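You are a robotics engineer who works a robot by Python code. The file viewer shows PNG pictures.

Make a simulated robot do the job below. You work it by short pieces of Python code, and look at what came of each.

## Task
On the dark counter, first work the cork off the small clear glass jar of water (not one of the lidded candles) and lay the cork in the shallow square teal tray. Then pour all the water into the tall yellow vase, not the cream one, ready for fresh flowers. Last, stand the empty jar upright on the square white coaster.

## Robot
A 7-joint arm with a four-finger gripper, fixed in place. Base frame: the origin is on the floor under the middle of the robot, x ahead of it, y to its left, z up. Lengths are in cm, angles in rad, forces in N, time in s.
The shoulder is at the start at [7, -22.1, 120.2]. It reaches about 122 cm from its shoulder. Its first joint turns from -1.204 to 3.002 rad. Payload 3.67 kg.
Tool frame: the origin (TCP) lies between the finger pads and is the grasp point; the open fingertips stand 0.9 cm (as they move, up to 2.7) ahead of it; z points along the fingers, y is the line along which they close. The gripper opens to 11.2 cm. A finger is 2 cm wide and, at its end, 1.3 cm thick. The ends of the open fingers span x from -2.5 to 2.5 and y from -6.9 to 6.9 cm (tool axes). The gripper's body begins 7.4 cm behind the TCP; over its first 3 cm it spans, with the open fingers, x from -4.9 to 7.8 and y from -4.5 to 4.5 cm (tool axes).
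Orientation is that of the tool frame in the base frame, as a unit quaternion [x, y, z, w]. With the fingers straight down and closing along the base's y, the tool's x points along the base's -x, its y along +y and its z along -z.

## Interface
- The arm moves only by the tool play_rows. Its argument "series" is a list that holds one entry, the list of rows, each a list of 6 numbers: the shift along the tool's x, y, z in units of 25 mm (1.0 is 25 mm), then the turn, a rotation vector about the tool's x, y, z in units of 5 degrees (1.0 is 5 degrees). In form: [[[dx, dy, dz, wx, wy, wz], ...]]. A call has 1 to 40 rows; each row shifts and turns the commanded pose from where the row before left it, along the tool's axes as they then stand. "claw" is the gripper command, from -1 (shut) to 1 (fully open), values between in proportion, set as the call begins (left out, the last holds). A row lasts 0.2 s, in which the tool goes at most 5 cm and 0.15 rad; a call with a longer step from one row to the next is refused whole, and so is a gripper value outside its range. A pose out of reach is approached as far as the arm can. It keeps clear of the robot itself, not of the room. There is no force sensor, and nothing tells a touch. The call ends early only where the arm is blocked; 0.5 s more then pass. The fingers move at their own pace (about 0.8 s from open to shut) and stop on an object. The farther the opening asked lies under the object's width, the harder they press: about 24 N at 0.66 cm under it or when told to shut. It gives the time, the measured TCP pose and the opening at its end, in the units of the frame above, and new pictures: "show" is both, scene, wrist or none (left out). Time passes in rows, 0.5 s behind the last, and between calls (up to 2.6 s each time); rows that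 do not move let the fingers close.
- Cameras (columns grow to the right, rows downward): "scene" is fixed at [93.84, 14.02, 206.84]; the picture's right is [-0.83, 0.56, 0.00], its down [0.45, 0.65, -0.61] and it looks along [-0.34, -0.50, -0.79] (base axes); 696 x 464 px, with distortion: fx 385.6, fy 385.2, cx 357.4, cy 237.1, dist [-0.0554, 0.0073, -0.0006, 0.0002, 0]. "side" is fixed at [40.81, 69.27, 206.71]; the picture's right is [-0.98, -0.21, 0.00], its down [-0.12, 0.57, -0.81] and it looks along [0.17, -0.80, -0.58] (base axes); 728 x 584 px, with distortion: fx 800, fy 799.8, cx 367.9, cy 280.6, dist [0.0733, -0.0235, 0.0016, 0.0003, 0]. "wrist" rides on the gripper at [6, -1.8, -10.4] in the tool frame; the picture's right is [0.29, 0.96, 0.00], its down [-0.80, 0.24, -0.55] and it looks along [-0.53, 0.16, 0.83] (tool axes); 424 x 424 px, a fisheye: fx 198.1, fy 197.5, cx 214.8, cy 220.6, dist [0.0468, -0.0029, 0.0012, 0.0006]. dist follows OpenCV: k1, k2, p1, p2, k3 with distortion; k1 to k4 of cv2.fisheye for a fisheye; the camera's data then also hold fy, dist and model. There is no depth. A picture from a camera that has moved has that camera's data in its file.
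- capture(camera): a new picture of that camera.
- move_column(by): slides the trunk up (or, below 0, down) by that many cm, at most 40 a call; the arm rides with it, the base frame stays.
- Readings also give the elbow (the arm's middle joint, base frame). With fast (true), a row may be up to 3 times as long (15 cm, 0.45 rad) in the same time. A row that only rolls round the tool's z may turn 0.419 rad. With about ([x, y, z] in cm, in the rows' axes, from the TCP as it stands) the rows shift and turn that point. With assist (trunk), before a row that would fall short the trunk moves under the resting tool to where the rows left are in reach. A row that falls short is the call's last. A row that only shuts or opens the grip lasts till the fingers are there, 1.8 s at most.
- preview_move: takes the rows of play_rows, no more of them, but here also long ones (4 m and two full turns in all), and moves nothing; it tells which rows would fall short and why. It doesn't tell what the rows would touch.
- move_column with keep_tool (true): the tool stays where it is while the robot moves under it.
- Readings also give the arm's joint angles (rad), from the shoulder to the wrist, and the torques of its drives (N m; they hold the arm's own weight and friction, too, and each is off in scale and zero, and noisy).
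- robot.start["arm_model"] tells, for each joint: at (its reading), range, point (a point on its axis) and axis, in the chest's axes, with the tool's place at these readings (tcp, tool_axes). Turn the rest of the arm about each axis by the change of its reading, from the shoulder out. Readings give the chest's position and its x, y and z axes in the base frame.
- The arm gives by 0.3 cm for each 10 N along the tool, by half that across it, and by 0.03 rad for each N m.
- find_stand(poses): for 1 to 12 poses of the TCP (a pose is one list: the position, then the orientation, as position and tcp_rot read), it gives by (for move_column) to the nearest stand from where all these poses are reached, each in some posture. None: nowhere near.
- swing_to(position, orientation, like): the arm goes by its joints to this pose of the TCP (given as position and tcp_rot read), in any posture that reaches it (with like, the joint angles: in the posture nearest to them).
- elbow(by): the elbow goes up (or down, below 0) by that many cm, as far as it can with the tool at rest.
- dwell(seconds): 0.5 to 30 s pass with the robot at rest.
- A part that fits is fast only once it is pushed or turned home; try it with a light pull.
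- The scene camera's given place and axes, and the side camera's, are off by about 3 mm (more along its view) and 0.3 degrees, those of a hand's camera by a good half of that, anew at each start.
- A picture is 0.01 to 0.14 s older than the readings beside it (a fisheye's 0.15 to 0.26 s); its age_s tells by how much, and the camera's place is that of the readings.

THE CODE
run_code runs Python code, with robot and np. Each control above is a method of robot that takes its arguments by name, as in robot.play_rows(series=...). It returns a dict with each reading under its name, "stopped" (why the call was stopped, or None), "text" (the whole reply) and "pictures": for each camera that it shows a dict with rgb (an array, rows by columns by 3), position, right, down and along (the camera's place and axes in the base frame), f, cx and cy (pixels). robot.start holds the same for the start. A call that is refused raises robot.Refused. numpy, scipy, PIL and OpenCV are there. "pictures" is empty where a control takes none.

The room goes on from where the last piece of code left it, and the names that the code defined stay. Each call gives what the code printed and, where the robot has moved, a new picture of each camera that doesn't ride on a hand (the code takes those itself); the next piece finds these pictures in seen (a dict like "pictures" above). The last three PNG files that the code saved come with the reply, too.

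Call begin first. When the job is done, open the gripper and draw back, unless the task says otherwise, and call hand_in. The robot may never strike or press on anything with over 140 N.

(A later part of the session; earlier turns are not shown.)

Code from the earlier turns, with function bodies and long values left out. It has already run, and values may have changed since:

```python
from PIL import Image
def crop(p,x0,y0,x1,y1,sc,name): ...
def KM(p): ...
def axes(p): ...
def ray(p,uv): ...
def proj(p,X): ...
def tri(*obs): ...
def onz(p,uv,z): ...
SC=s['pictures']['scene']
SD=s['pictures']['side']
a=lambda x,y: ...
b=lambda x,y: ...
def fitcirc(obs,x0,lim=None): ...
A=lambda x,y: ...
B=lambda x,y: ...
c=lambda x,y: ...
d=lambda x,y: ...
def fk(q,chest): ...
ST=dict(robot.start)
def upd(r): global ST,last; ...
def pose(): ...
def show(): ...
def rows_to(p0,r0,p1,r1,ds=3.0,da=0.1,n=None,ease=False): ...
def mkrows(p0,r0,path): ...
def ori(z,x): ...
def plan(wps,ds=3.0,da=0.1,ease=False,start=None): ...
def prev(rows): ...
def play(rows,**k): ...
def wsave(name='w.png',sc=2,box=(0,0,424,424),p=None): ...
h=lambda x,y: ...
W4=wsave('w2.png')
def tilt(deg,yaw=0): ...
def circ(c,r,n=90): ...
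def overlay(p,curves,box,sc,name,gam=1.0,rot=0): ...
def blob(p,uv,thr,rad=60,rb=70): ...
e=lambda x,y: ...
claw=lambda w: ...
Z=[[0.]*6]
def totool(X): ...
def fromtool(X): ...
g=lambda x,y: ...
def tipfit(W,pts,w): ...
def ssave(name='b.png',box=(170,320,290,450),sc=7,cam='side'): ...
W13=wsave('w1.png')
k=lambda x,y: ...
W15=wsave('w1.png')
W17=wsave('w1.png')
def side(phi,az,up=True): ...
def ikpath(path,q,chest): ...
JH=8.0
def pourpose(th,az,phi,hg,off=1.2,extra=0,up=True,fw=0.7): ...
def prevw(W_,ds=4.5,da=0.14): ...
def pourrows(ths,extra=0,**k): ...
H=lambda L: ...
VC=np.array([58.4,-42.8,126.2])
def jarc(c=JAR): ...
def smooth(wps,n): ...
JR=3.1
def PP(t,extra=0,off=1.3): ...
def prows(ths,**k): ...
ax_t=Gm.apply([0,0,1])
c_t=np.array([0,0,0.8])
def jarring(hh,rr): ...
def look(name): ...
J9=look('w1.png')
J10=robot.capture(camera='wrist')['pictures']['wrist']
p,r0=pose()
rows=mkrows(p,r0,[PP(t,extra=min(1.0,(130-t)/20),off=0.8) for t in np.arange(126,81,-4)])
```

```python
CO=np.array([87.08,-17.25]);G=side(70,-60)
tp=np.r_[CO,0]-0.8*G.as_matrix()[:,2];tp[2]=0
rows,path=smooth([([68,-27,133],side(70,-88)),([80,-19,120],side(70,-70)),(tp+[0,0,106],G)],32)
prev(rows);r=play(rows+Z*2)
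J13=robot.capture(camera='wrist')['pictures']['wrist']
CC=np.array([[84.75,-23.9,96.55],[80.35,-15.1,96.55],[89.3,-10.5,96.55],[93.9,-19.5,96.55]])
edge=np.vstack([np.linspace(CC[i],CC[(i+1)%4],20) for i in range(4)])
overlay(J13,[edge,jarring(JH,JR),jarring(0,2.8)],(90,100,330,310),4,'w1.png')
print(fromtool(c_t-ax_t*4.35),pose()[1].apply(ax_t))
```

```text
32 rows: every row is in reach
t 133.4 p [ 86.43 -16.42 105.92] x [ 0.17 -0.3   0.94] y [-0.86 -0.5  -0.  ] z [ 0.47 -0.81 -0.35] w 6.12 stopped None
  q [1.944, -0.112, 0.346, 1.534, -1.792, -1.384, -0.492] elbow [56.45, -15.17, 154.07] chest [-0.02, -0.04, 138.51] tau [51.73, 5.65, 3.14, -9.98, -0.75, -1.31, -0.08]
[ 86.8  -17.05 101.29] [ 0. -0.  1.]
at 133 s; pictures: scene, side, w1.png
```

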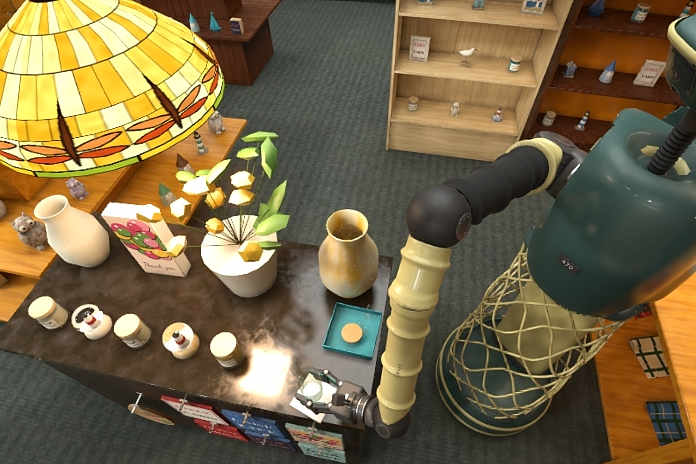

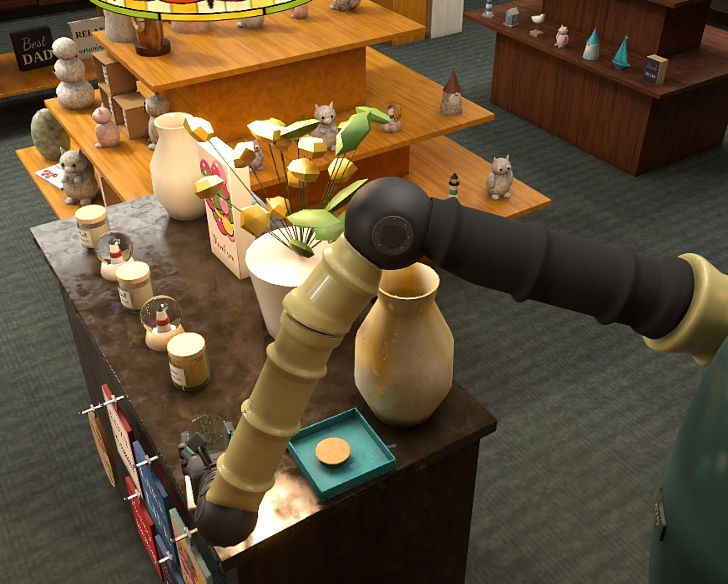

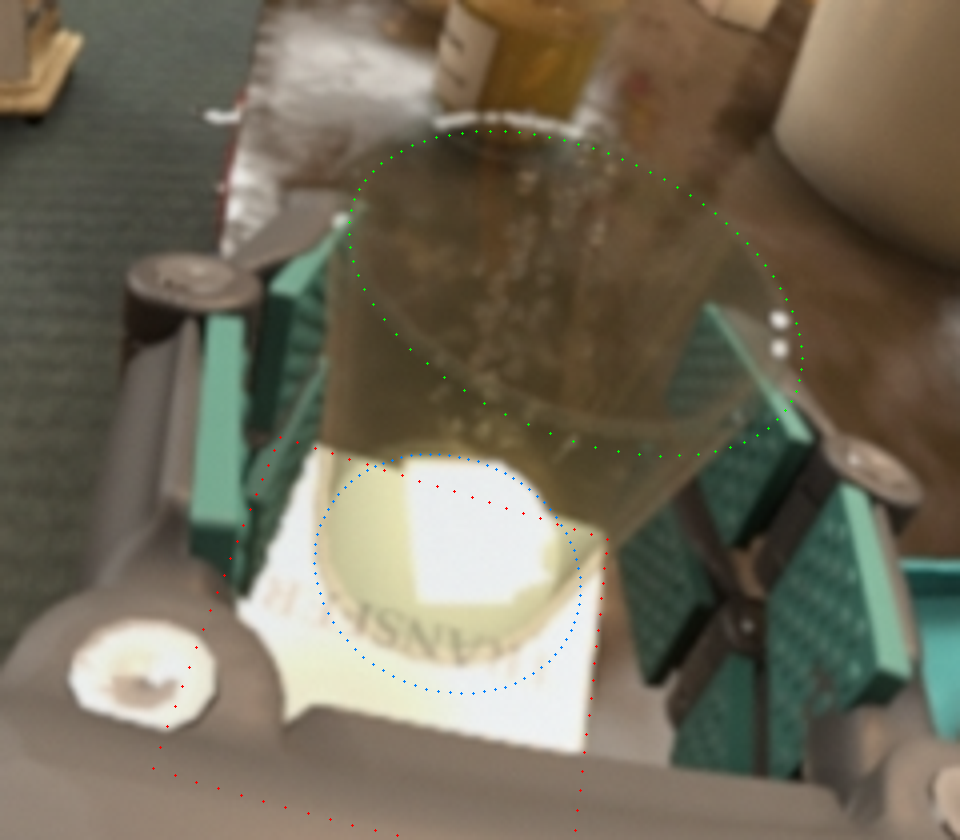

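```python
r=play(plan([(tp+[0,0,101.7],G)],ds=1.0,ease=True)+Z*2)
tau0=np.array(ST['joint torques']);zc=ST['position'][2]
for i in range(5):
    dv=pose()[1].inv().apply([0,0,-0.2])/2.5
    r=upd(robot.play_rows(series=[[list(map(float,dv))+[0,0,0]]+Z*2]));zc-=0.2
    dt=np.array(ST['joint torques'])-tau0
    print(round(zc,2),ST['position'],dt)
    if dt[0]<-2.2 or dt[3]>2.0: break
J14=wsave('w1.png',4,(90,100,330,310))
```

```text
t 135.3 p [ 86.79 -16.8  101.9 ] x [ 0.17 -0.3   0.94] y [-0.87 -0.5  -0.  ] z [ 0.47 -0.81 -0.34] w 6.12 stopped None
  q [1.873, -0.117, 0.332, 1.48, -1.813, -1.381, -0.476] elbow [57.33, -14.63, 150.68] chest [-0.02, -0.05, 138.49] tau [52.73, 4.59, 3.54, -9.42, -0.74, -1.33, -0.07]
101.7 [86.93, -16.74, 101.64] [-0.18 -0.91  0.03 -0.18 -0.05  0.04  0.1 ]
101.5 [86.87, -16.64, 101.42] [-0.52 -0.28 -0.43 -0.59 -0.09 -0.01  0.12]
101.3 [86.89, -16.86, 101.45] [-1.3  -0.47  0.05  0.18  0.    0.12  0.1 ]
101.1 [86.9, -16.87, 101.43] [-5.03 -0.48  0.58  1.32  0.57  1.14  0.16]
at 138 s; pictures: scene, side, w1.png
```

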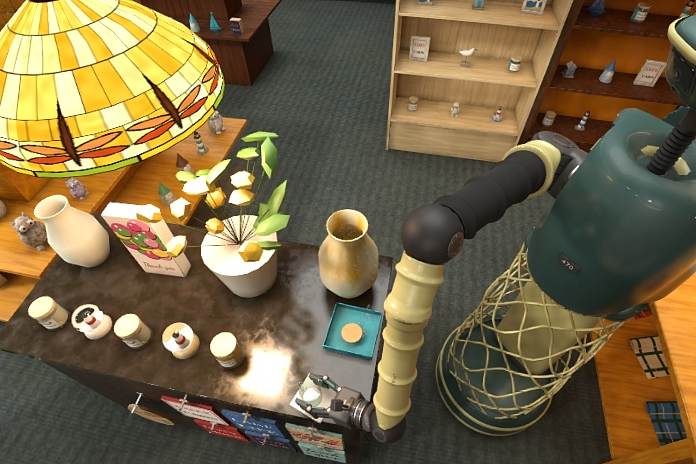

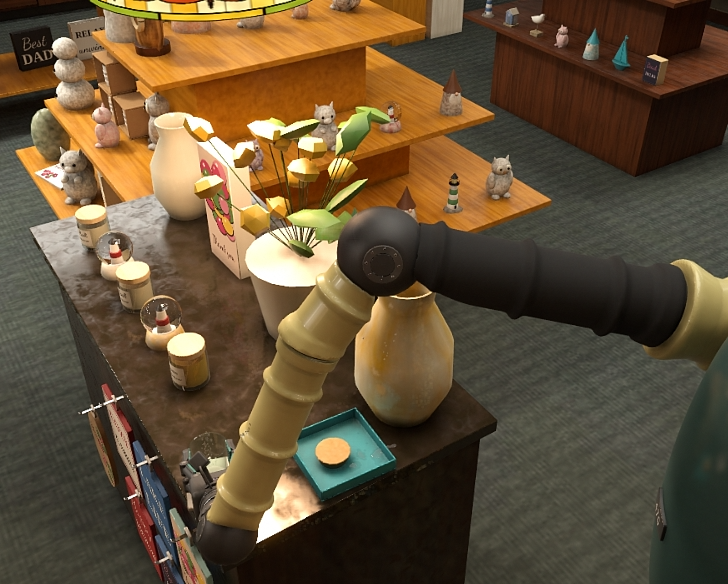

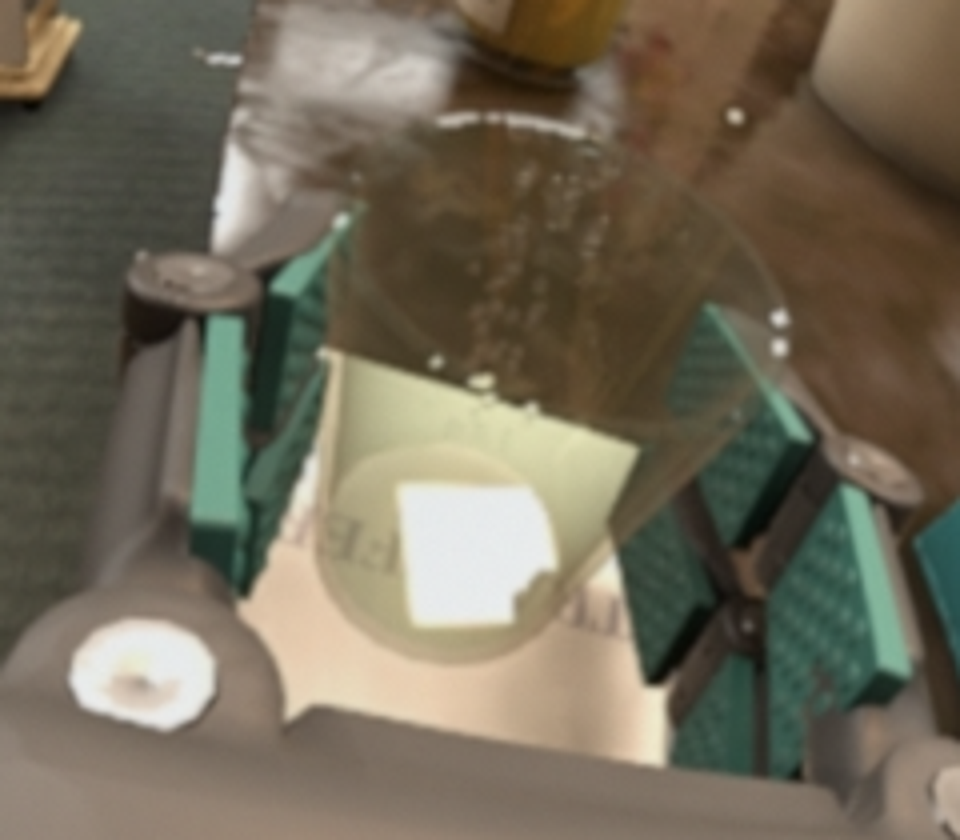

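```python
dv=pose()[1].inv().apply([0,0,0.15])/2.5
r=play([list(map(float,dv))+[0,0,0]]+Z)
r=play(Z*3,claw=claw(6.7))
r=play(Z*3,claw=1.0)
p,r0=pose()
rows=plan([(p-8*G.as_matrix()[:,2]+[0,0,1],G)],ds=1.5,ease=True);prev(rows)
r=play(rows+Z*2)
J15=wsave('w1.png')
```

```text
t 138.7 p [ 86.9  -16.87 101.43] x [ 0.17 -0.3   0.94] y [-0.87 -0.5   0.  ] z [ 0.47 -0.81 -0.34] w 6.12 stopped None
  q [1.862, -0.119, 0.326, 1.471, -1.813, -1.377, -0.476] elbow [57.25, -14.79, 150.33] chest [-0.1, -0.09, 138.52] tau [49.46, 3.65, 3.45, -8.85, -0.46, -0.55, 0.1]
t 139.7 p [ 86.91 -16.65 101.19] x [ 0.17 -0.29  0.94] y [-0.87 -0.5   0.01] z [ 0.47 -0.82 -0.34] w 6.67 stopped None
  q [1.861, -0.122, 0.323, 1.47, -1.812, -1.381, -0.478] elbow [57.38, -14.7, 149.87] chest [-0.04, 0.0, 138.57] tau [51.31, 3.85, 3.28, -10.01, -0.63, -1.33, 0.0]
t 140.9 p [ 86.87 -16.64 101.14] x [ 0.17 -0.29  0.94] y [-0.87 -0.5   0.  ] z [ 0.47 -0.82 -0.34] w 11.19 stopped None
  q [1.859, -0.124, 0.323, 1.47, -1.812, -1.379, -0.478] elbow [57.38, -14.7, 149.87] chest [-0.06, -0.02, 138.57] tau [51.97, 3.91, 3.25, -9.48, -0.68, -1.19, -0.02]
9 rows: every row is in reach
t 143.2 p [ 82.98 -10.25 104.95] x [ 0.17 -0.3   0.94] y [-0.86 -0.5  -0.  ] z [ 0.47 -0.81 -0.34] w 11.19 stopped None
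  q [1.93, -0.182, 0.4, 1.55, -1.742, -1.452, -0.45] elbow [55.71, -11.32, 153.66] chest [-0.04, -0.01, 138.77] tau [49.0, 6.36, 3.86, -9.55, -0.59, -1.3, -0.07]
at 143 s; pictures: scene, side, w1.png
```

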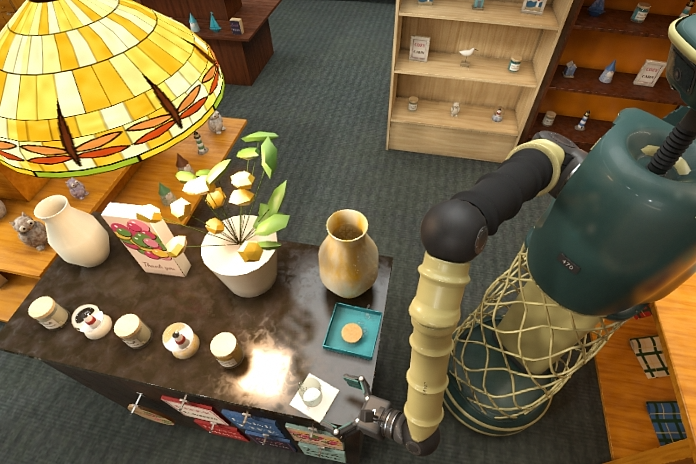

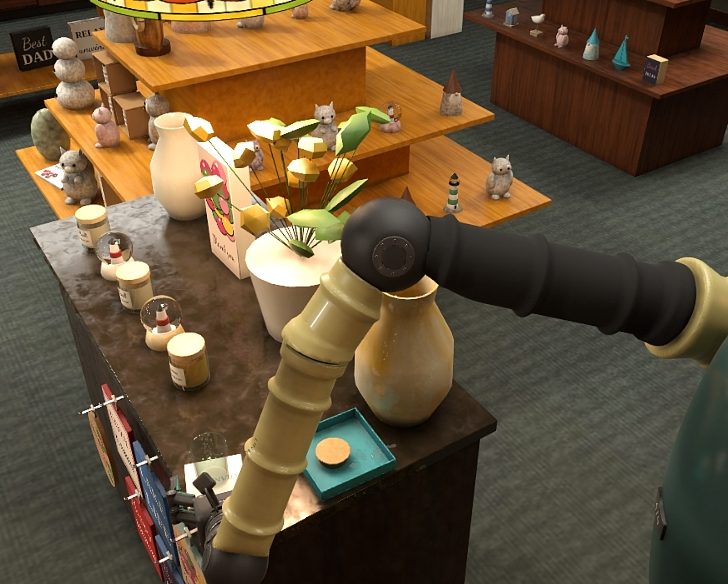

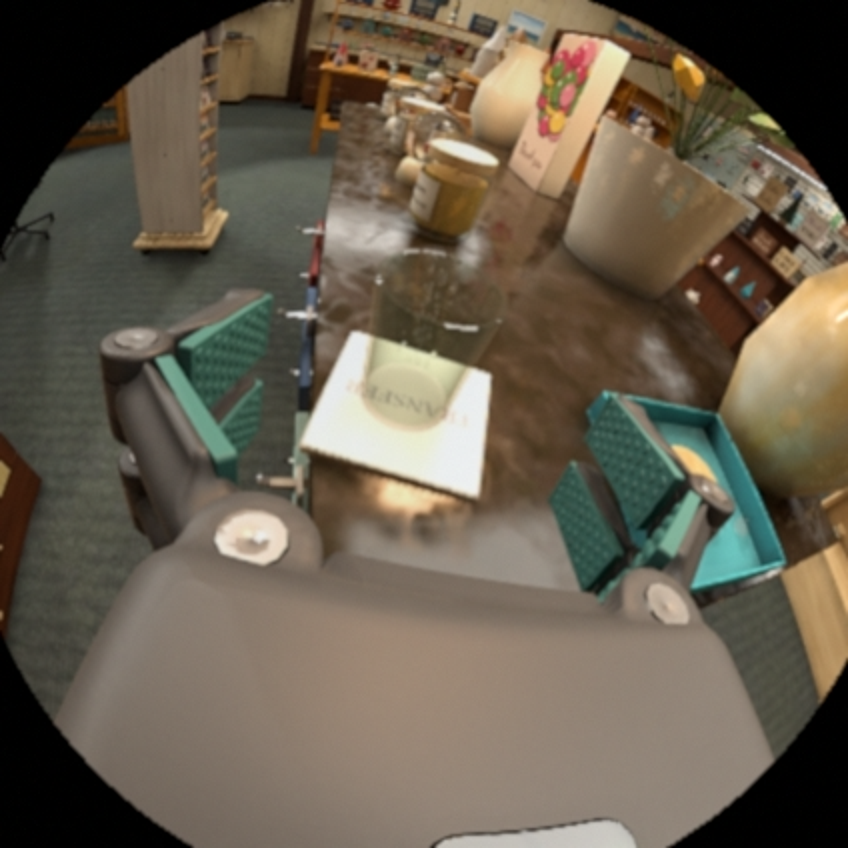

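```python
T=side(0,-48)
rows=plan([([79,-12,114],side(60,-60)),([75.5,-23,114],side(15,-52)),([74,-25,108],T)],ds=2.5,da=0.11)
prev(rows);r=play(rows+Z*2,claw=claw(1.6))
K1=wsave('w1.png',2.5)
```

```text
16 rows: every row is in reach
t 148.0 p [ 74.03 -24.63 108.03] x [ 0.67 -0.74 -0.  ] y [-0.74 -0.67  0.  ] z [-0.  0. -1.] w 1.56 stopped None
  q [2.079, 0.672, 0.677, 1.812, -1.26, -0.967, -1.44] elbow [45.05, -52.73, 156.41] chest [0.17, -0.06, 138.58] tau [43.42, -8.53, 13.99, -6.44, -0.04, 0.2, 0.01]
at 148 s; pictures: scene, side, w1.png
```

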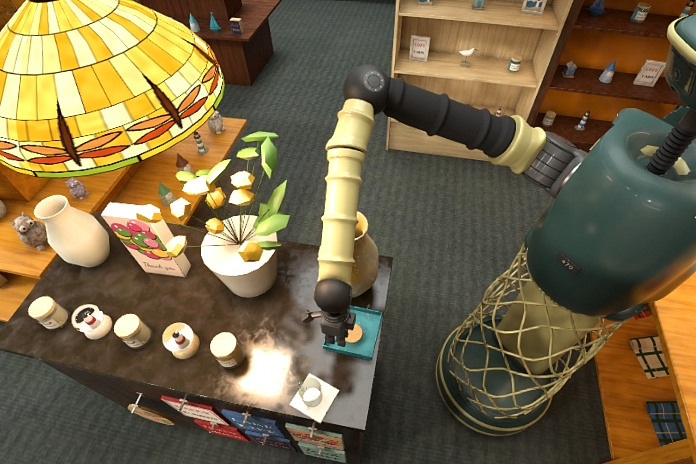

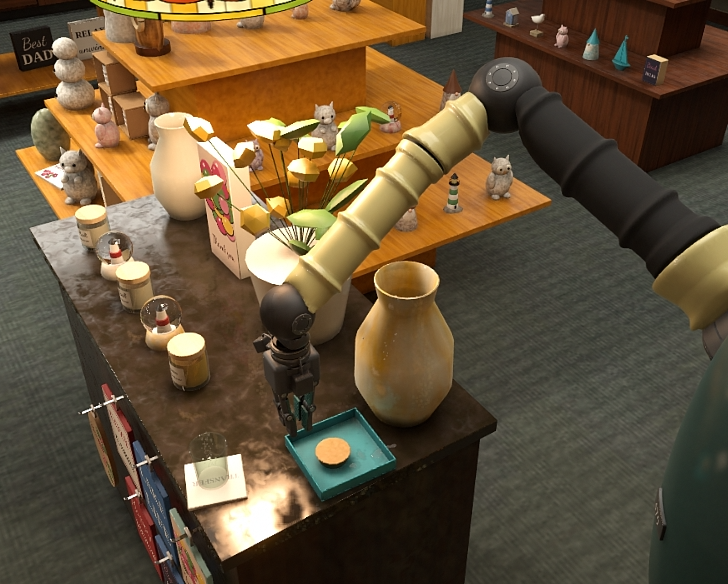

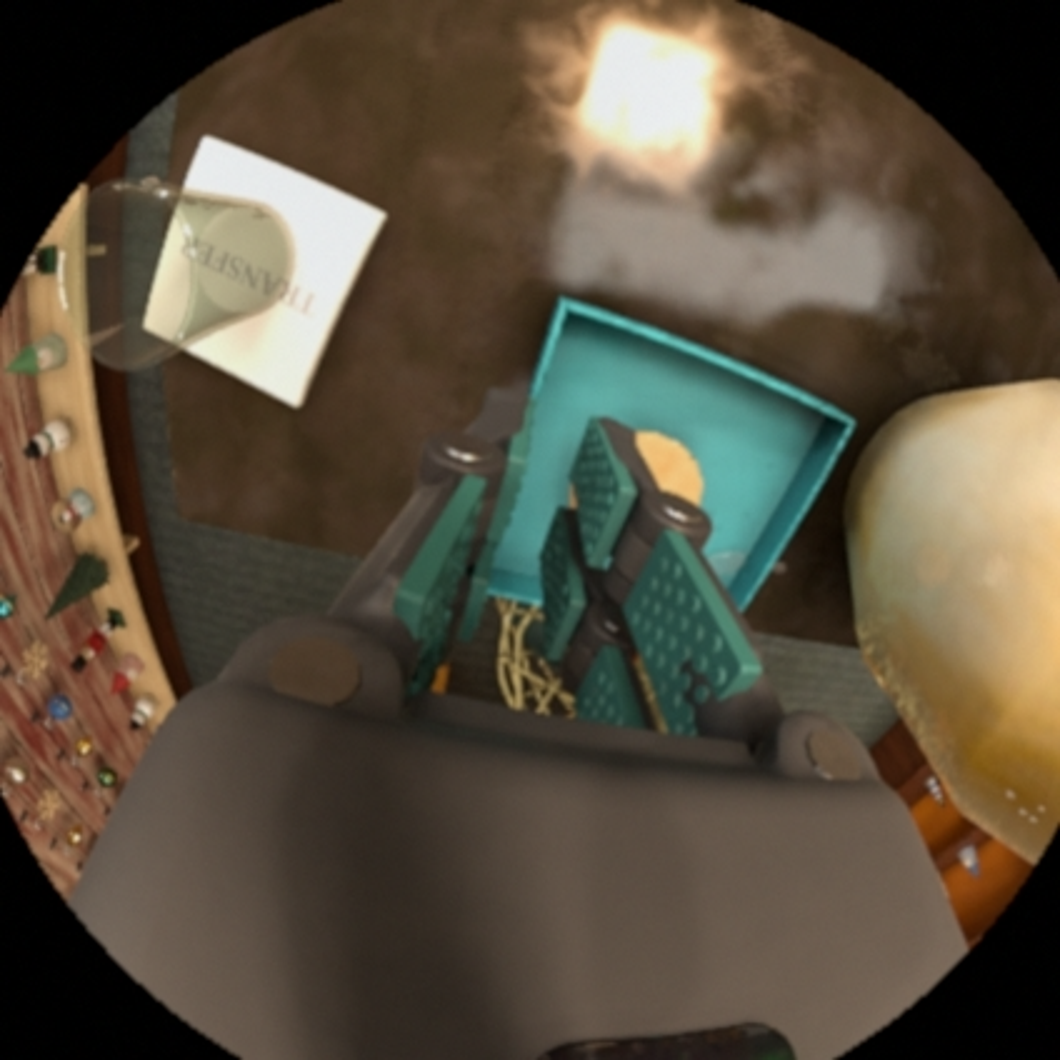

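```python
r=upd(robot.elbow(by=10));show()
m=lambda x,y:(x/2.5-.5,y/2.5-.5)
c4=tri((K1,m(560,297)),(W4,h(397,288)),(W15,h(484,572)),(W17,h(403,409)));c1=tri((K1,m(857,423)),(W15,h(177,476)),(W13,h(254,160)));print(c4,c1)
print(onz(K1,m(560,297),98.3),onz(K1,m(857,423),98.3),onz(K1,m(530,405),98.3))
def armclear():
    P=fk(ST['joint angles'],np.array(ST['chest position']))[2];seg=np.linspace(P[4],P[5],50)
    print('forearm axis to vase rim',np.linalg.norm(seg[:,None]-circ(VC,5.7)[None],axis=2).min())
armclear()
```

```text
t 149.3 p [ 74.   -24.65 108.02] x [ 0.67 -0.74  0.  ] y [-0.74 -0.67 -0.  ] z [ 0.  0. -1.] w 1.56 stopped None
  q [2.246, 0.408, 0.326, 1.812, -0.883, -0.677, -1.651] elbow [46.75, -41.7, 166.04] chest [-0.02, 0.05, 138.78] tau [43.38, -4.66, 8.2, -9.75, 0.06, 0.1, -0.04]
(array([ 77.71, -27.88,  98.19]), array([0.01, 0.04, 0.07, 0.07])) (array([ 66.61, -37.62,  98.47]), array([0.05, 0.1 , 0.08]))
[ 77.72 -27.88  98.3 ] [ 66.44 -37.7   98.3 ] [ 74.51 -24.53  98.3 ]
forearm axis to vase rim 16.95908558647891
at 149 s; pictures: scene, side
```

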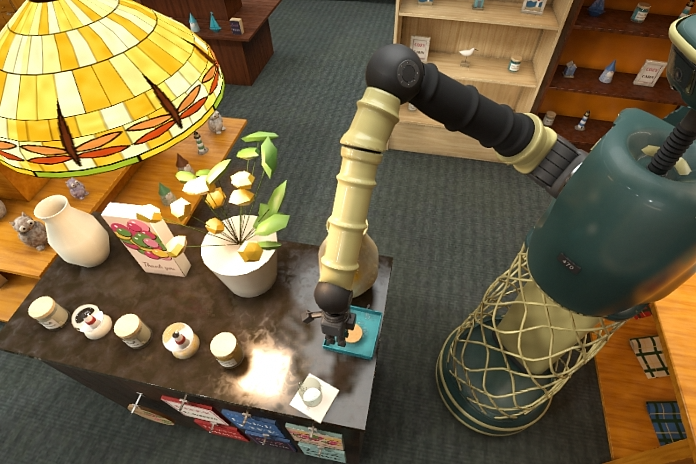

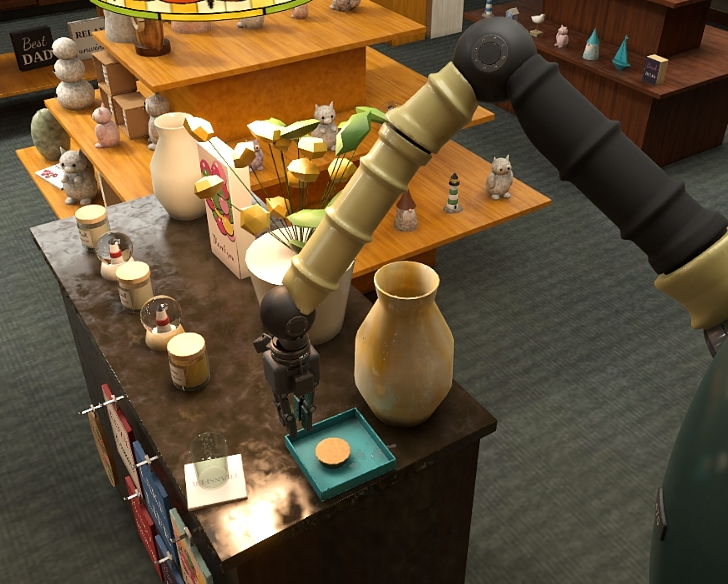

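```python
r=play(plan([([75.2,-25.3,101.8],T)],ds=1.2,ease=True)+Z*2);armclear()
K2=wsave('w1.png',5,(140,80,340,280))
S15=ssave('b.png',(260,390,400,510),7)
```

```text
t 151.4 p [ 75.09 -25.38 101.67] x [ 0.67 -0.74 -0.  ] y [-0.74 -0.67  0.  ] z [-0.  0. -1.] w 1.56 stopped None
  q [2.138, 0.391, 0.311, 1.751, -0.908, -0.613, -1.656] elbow [49.6, -40.89, 161.89] chest [0.05, -0.07, 138.71] tau [46.91, -5.49, 7.7, -8.62, 0.0, 0.25, 0.03]
forearm axis to vase rim 13.811817594744614
at 151 s; pictures: scene, side, w1.png, b.png
```

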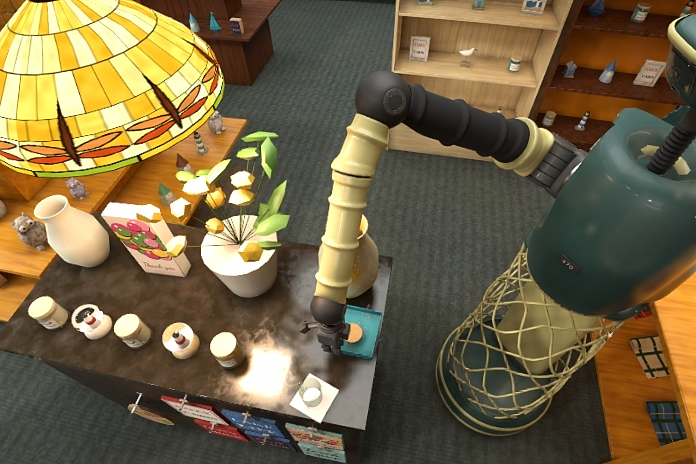

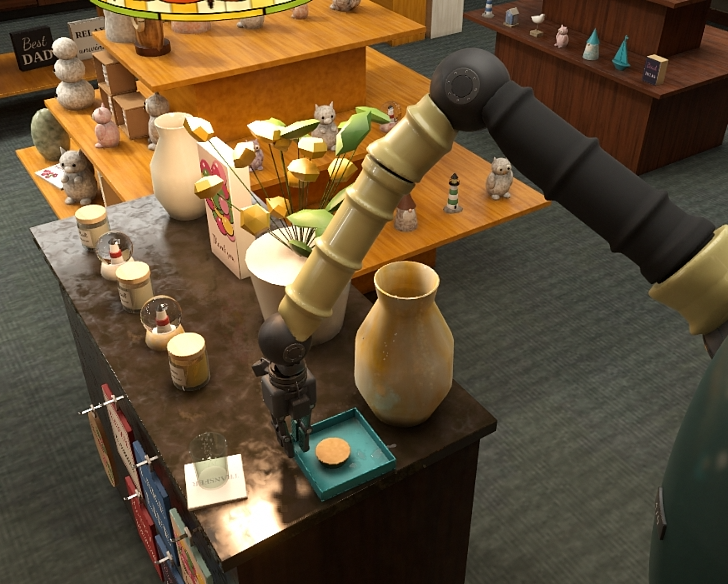

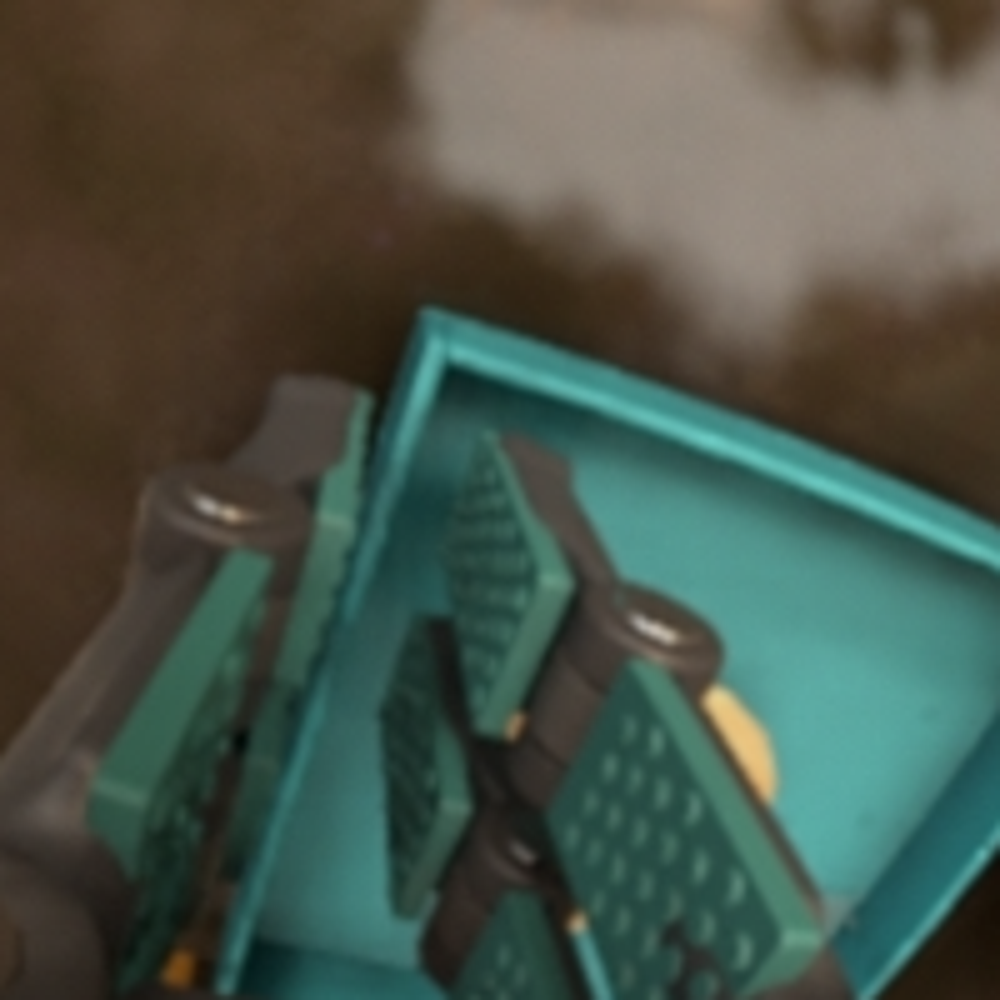

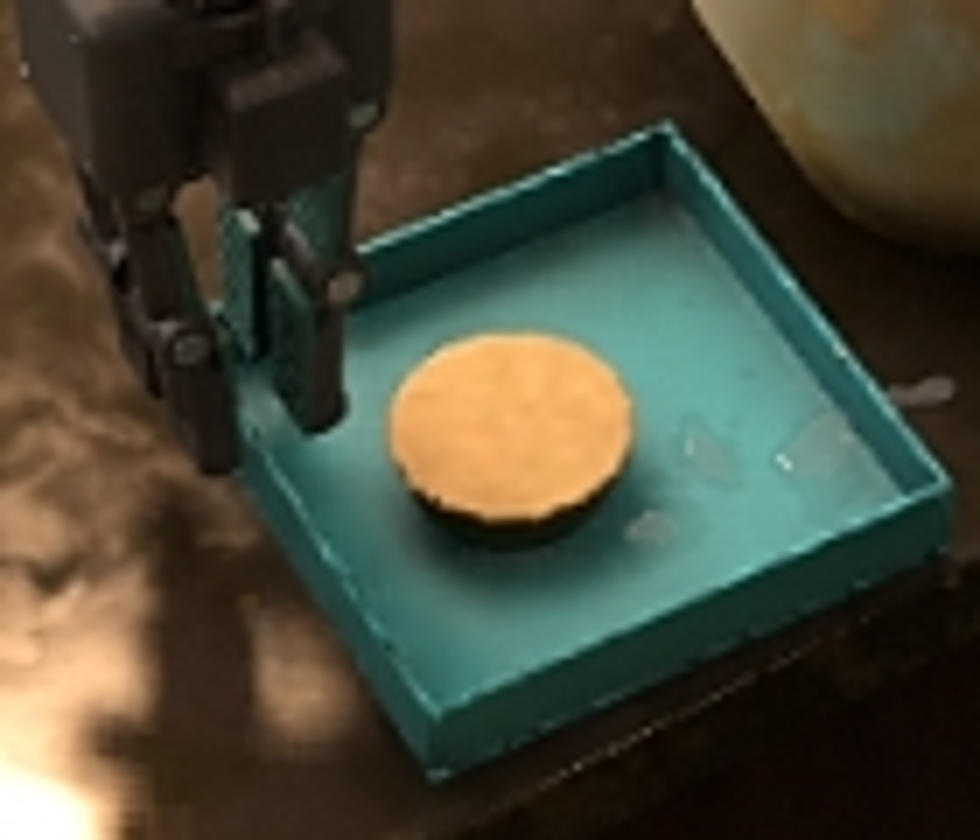

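```python
n5=lambda x,y:(140+x/5-.5,80+y/5-.5)
print([totool(onz(K2,n5(*u),98.3)) for u in [(422,308),(447,340),(215,990),(238,990)]])
r=play(plan([([75.15,-25.35,99.95],T)],ds=0.6,ease=True)+Z)
r=play(Z*3,claw=claw(0.75))
def slide(d,n):
    dv=pose()[1].inv().apply(np.array(d,float))/2.5/n
    return play([list(map(float,dv))+[0,0,0]]*n+Z)
r=slide([1.0,0,0],10)
K3=wsave('w1.png',5,(140,80,340,280));S16=ssave('b.png',(260,390,400,510),7)
```

```text
[array([ 3.85, -0.5 ,  3.36]), array([ 3.51, -0.03,  3.36]), array([-10.77,  -0.43,   3.39]), array([-10.61,   0.05,   3.39])]
t 152.7 p [ 75.26 -25.51  99.88] x [ 0.67 -0.74 -0.  ] y [-0.74 -0.67  0.  ] z [-0.  0. -1.] w 1.56 stopped None
  q [2.11, 0.384, 0.307, 1.737, -0.911, -0.595, -1.653] elbow [50.62, -40.73, 160.65] chest [0.05, -0.07, 138.71] tau [46.86, -5.49, 7.99, -8.39, 0.06, 0.29, -0.02]
t 153.7 p [ 75.1  -25.54 100.09] x [ 0.67 -0.74 -0.  ] y [-0.74 -0.67 -0.  ] z [ 0.  0. -1.] w 0.7 stopped None
  q [2.11, 0.384, 0.307, 1.738, -0.911, -0.593, -1.651] elbow [50.62, -40.73, 160.65] chest [0.04, -0.07, 138.71] tau [46.67, -4.64, 7.56, -8.57, 0.07, 0.18, -0.03]
t 156.0 p [ 76.21 -25.55 100.11] x [ 0.67 -0.74 -0.  ] y [-0.74 -0.67  0.  ] z [-0.  0. -1.] w 0.7 stopped None
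  q [2.1, 0.384, 0.319, 1.71, -0.902, -0.611, -1.667] elbow [50.94, -40.66, 160.24] chest [0.03, -0.06, 138.71] tau [47.14, -5.54, 8.38, -8.92, 0.05, 0.26, 0.0]
at 156 s; pictures: scene, side, w1.png, b.png
```

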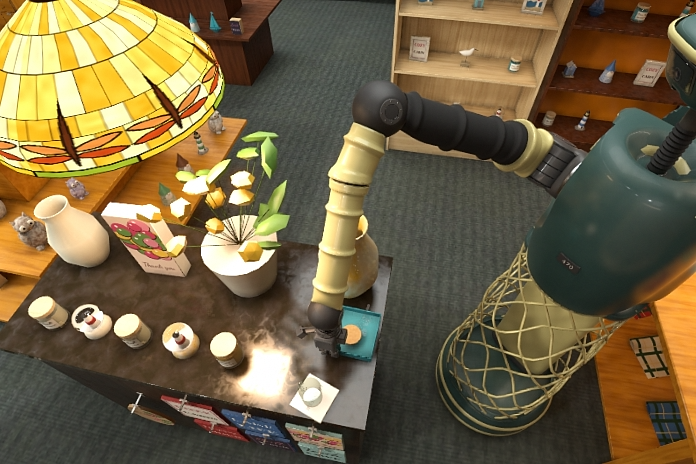

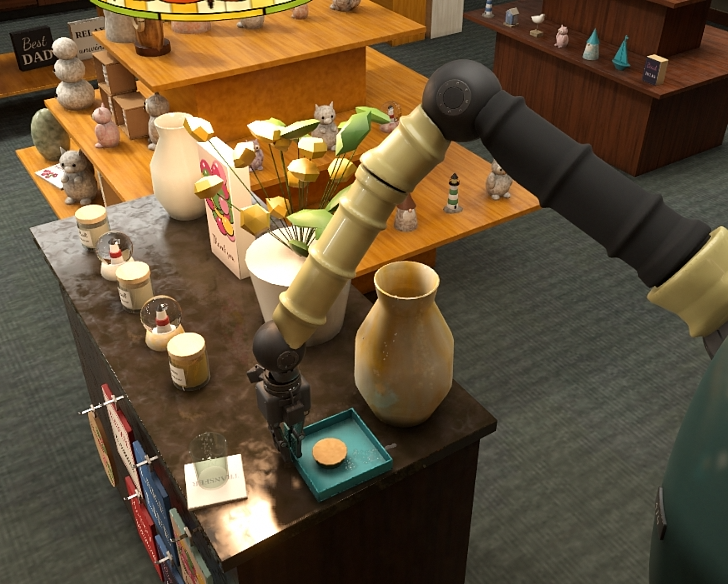

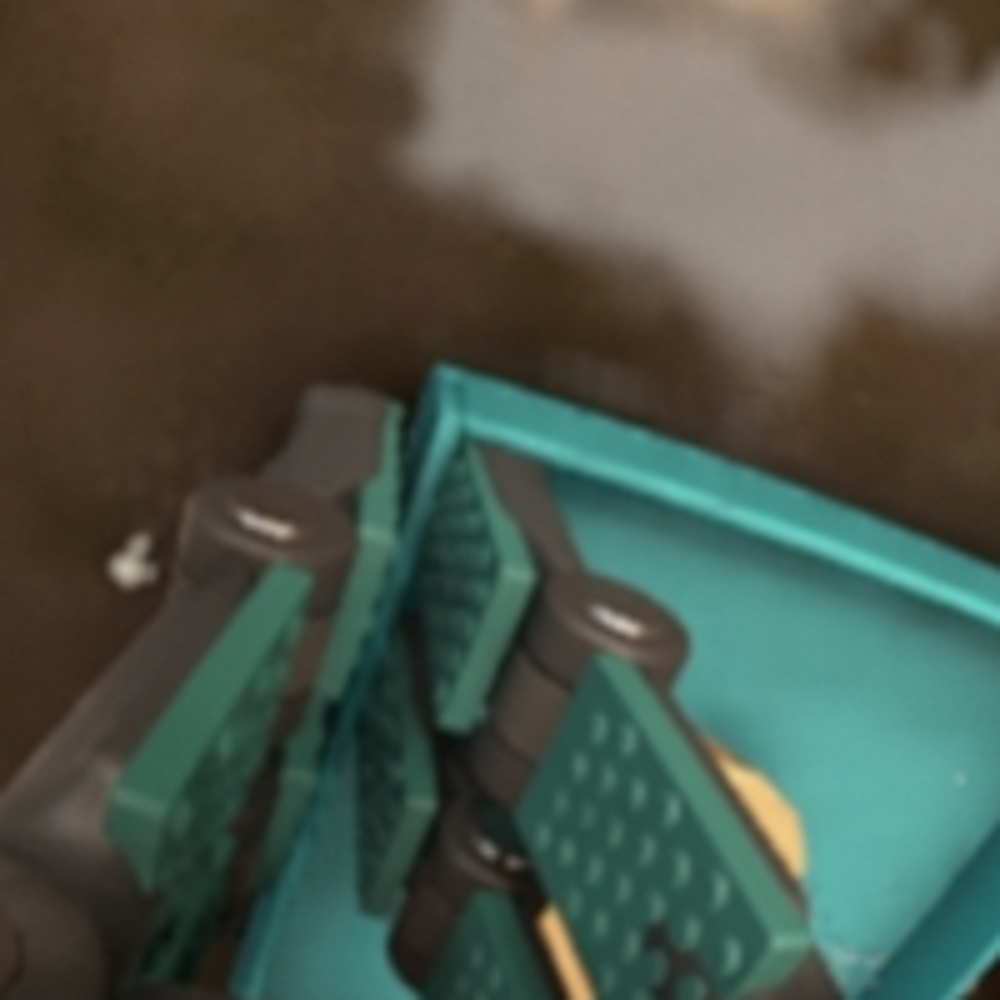

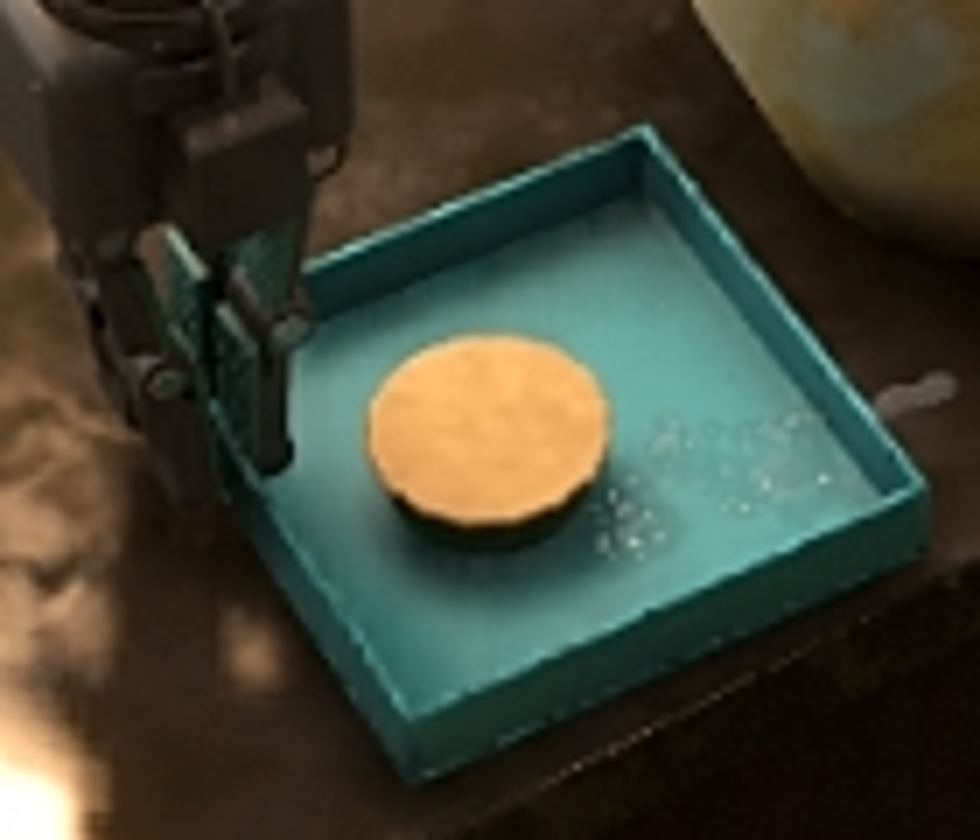

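```python
r=slide([3.15,0.3,0],32)
S17=ssave('b.png',(240,380,410,520),6)
r=slide([-0.2,0.15,0],2)
r=play(Z*3,claw=claw(1.5))
p,r0=pose()
r=play(plan([(p+[0,0,7],r0)],ds=1.0,ease=True)+Z*2)
K4=wsave('w1.png',2.5);S18=ssave('s1.png',(170,380,410,520),4.5)
```

```text
t 162.7 p [ 79.42 -25.3  100.01] x [ 0.67 -0.74 -0.  ] y [-0.74 -0.67  0.  ] z [-0.  0. -1.] w 0.7 stopped None
  q [2.059, 0.382, 0.356, 1.62, -0.871, -0.665, -1.714] elbow [51.74, -40.38, 158.48] chest [0.05, -0.07, 138.71] tau [48.21, -4.24, 8.19, -9.16, -0.04, 0.27, 0.01]
t 163.4 p [ 79.15 -25.12  99.91] x [ 0.67 -0.74 -0.  ] y [-0.74 -0.67 -0.  ] z [ 0.  0. -1.] w 0.7 stopped None
  q [2.059, 0.379, 0.354, 1.627, -0.873, -0.658, -1.709] elbow [51.47, -40.06, 158.62] chest [0.03, -0.07, 138.71] tau [49.41, -5.21, 8.09, -9.33, 0.0, 0.18, 0.0]
t 164.4 p [ 79.12 -25.15  99.94] x [ 0.67 -0.74 -0.  ] y [-0.74 -0.67 -0.  ] z [ 0.  0. -1.] w 1.53 stopped None
  q [2.061, 0.38, 0.354, 1.627, -0.873, -0.658, -1.709] elbow [51.72, -40.17, 158.56] chest [0.04, -0.07, 138.71] tau [48.77, -4.07, 8.14, -9.29, 0.04, 0.24, -0.03]
t 167.2 p [ 79.13 -25.16 106.96] x [ 0.67 -0.74 -0.  ] y [-0.74 -0.67 -0.  ] z [ 0.  0. -1.] w 1.53 stopped None
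  q [2.168, 0.401, 0.367, 1.663, -0.84, -0.738, -1.73] elbow [48.72, -41.35, 163.15] chest [0.05, -0.07, 138.71] tau [47.0, -5.52, 9.6, -10.38, 0.14, 0.15, -0.05]
at 167 s; pictures: scene, side, b.png, w1.png, s1.png
```

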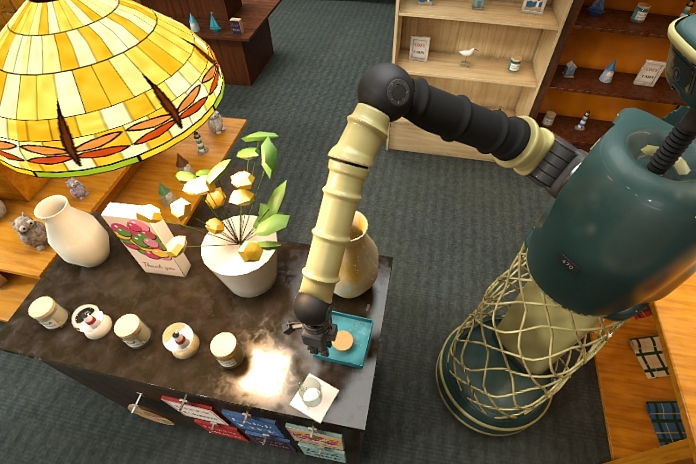

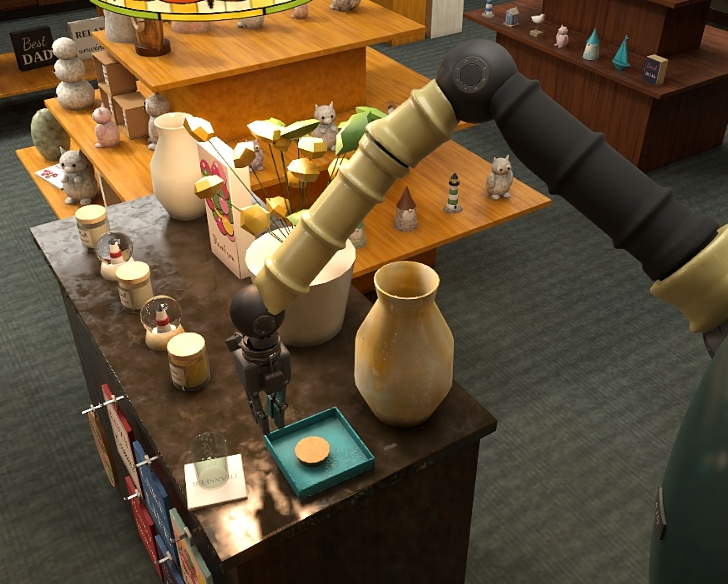

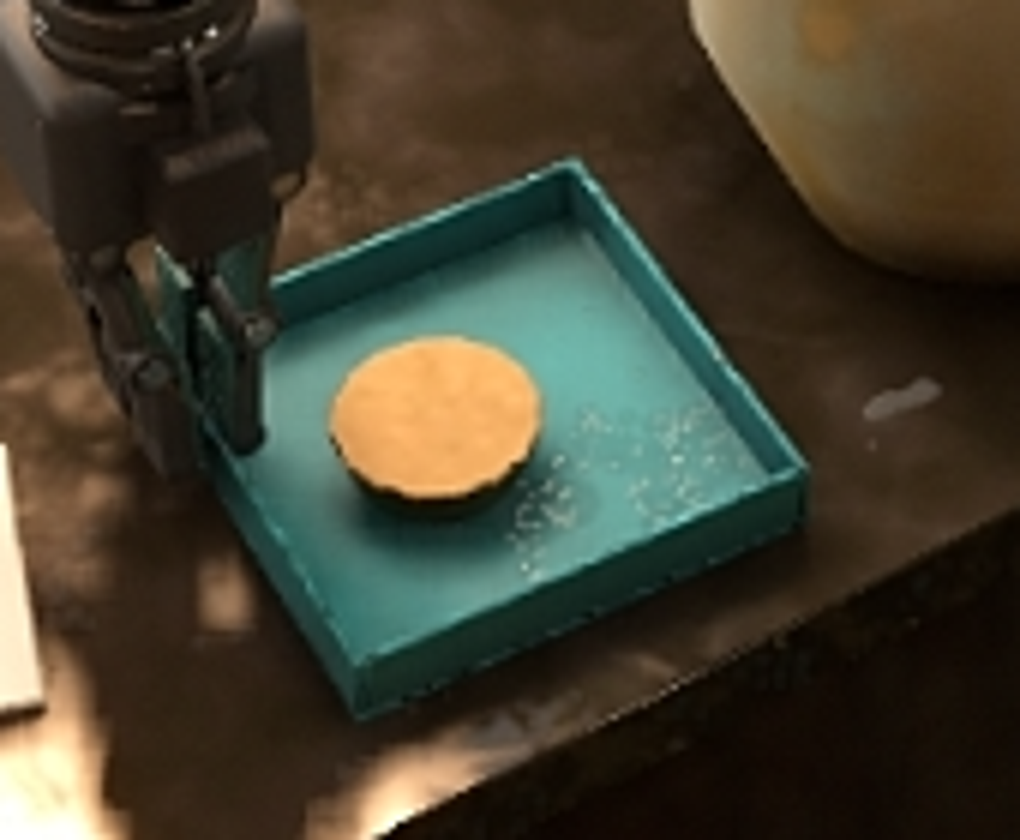

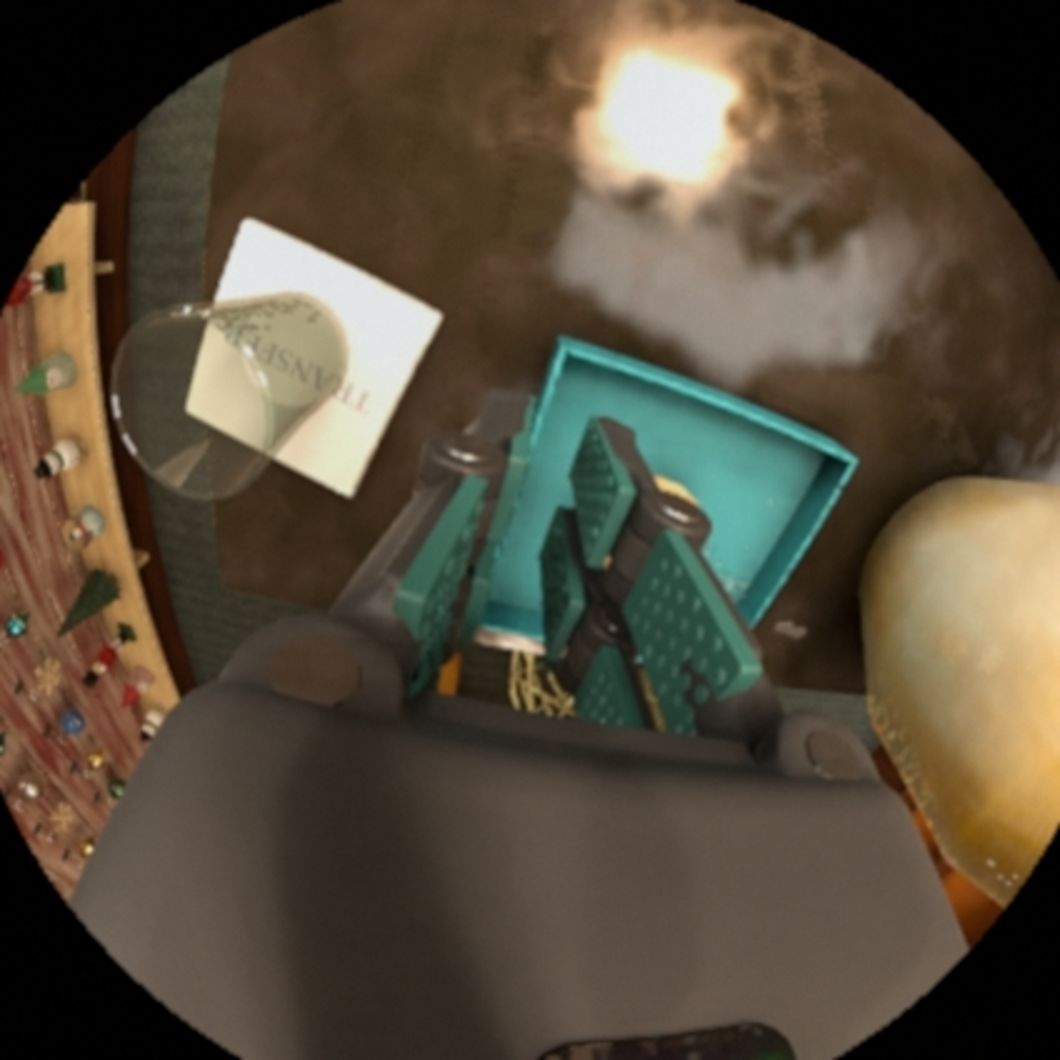

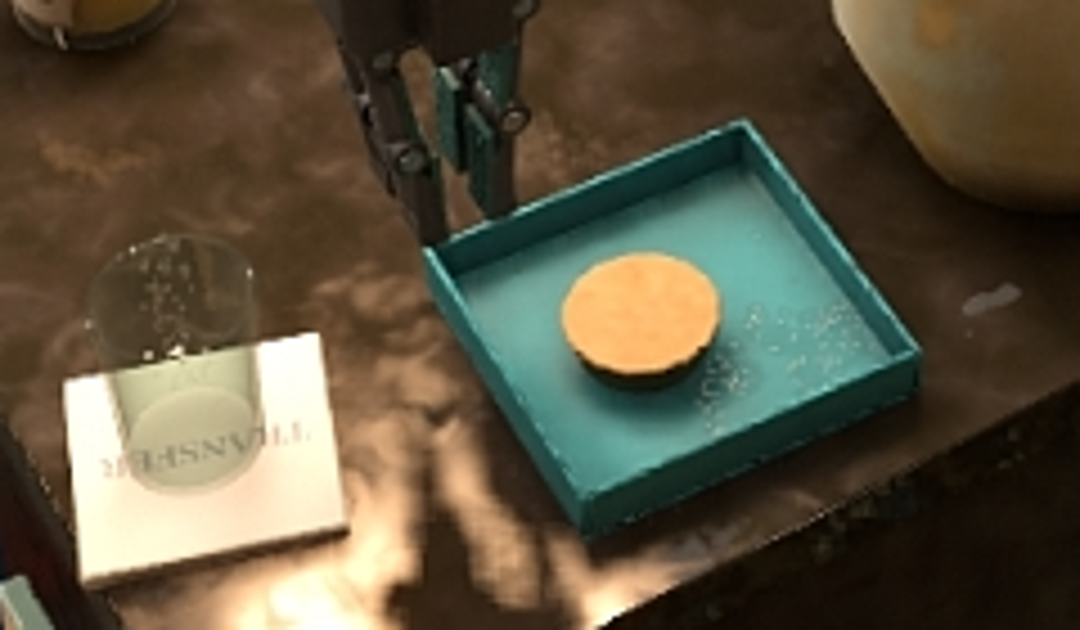

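```python
print(onz(K4,m(560,337),98.3),onz(K4,m(859,461),98.3))
rows=plan([([75,-21,117],T),([68,-14,132],T)],ds=2.5);prev(rows)
r=play(rows+Z*2,claw=1.0)
r=upd(robot.dwell(seconds=2))
F=robot.capture(camera='side')['pictures']['side'];FC=robot.capture(camera='scene')['pictures']['scene']
Image.fromarray(np.hstack([SD['rgb'][100:570,20:510],F['rgb'][100:570,20:510]])).resize((1470,705),Image.BICUBIC).save('a.png')
Image.fromarray(np.hstack([SC['rgb'][120:450,0:410],FC['rgb'][120:450,0:410]])).resize((1476,594),Image.BICUBIC).save('b.png')
K5=wsave('w1.png',2.5)
```

```text
[ 81.62 -27.43  98.3 ] [ 70.31 -37.19  98.3 ]
13 rows: every row is in reach
t 170.5 p [ 68.35 -13.78 132.1 ] x [ 0.67 -0.74  0.  ] y [-0.74 -0.67  0.  ] z [ 0. -0. -1.] w 11.21 stopped None
  q [2.592, 0.36, 0.497, 1.913, -0.675, -0.974, -1.587] elbow [35.52, -38.8, 178.81] chest [0.08, -0.1, 138.73] tau [36.43, -4.34, 9.15, -13.29, 0.16, 0.11, -0.04]
at 172 s; pictures: scene, side, a.png, b.png, w1.png
```

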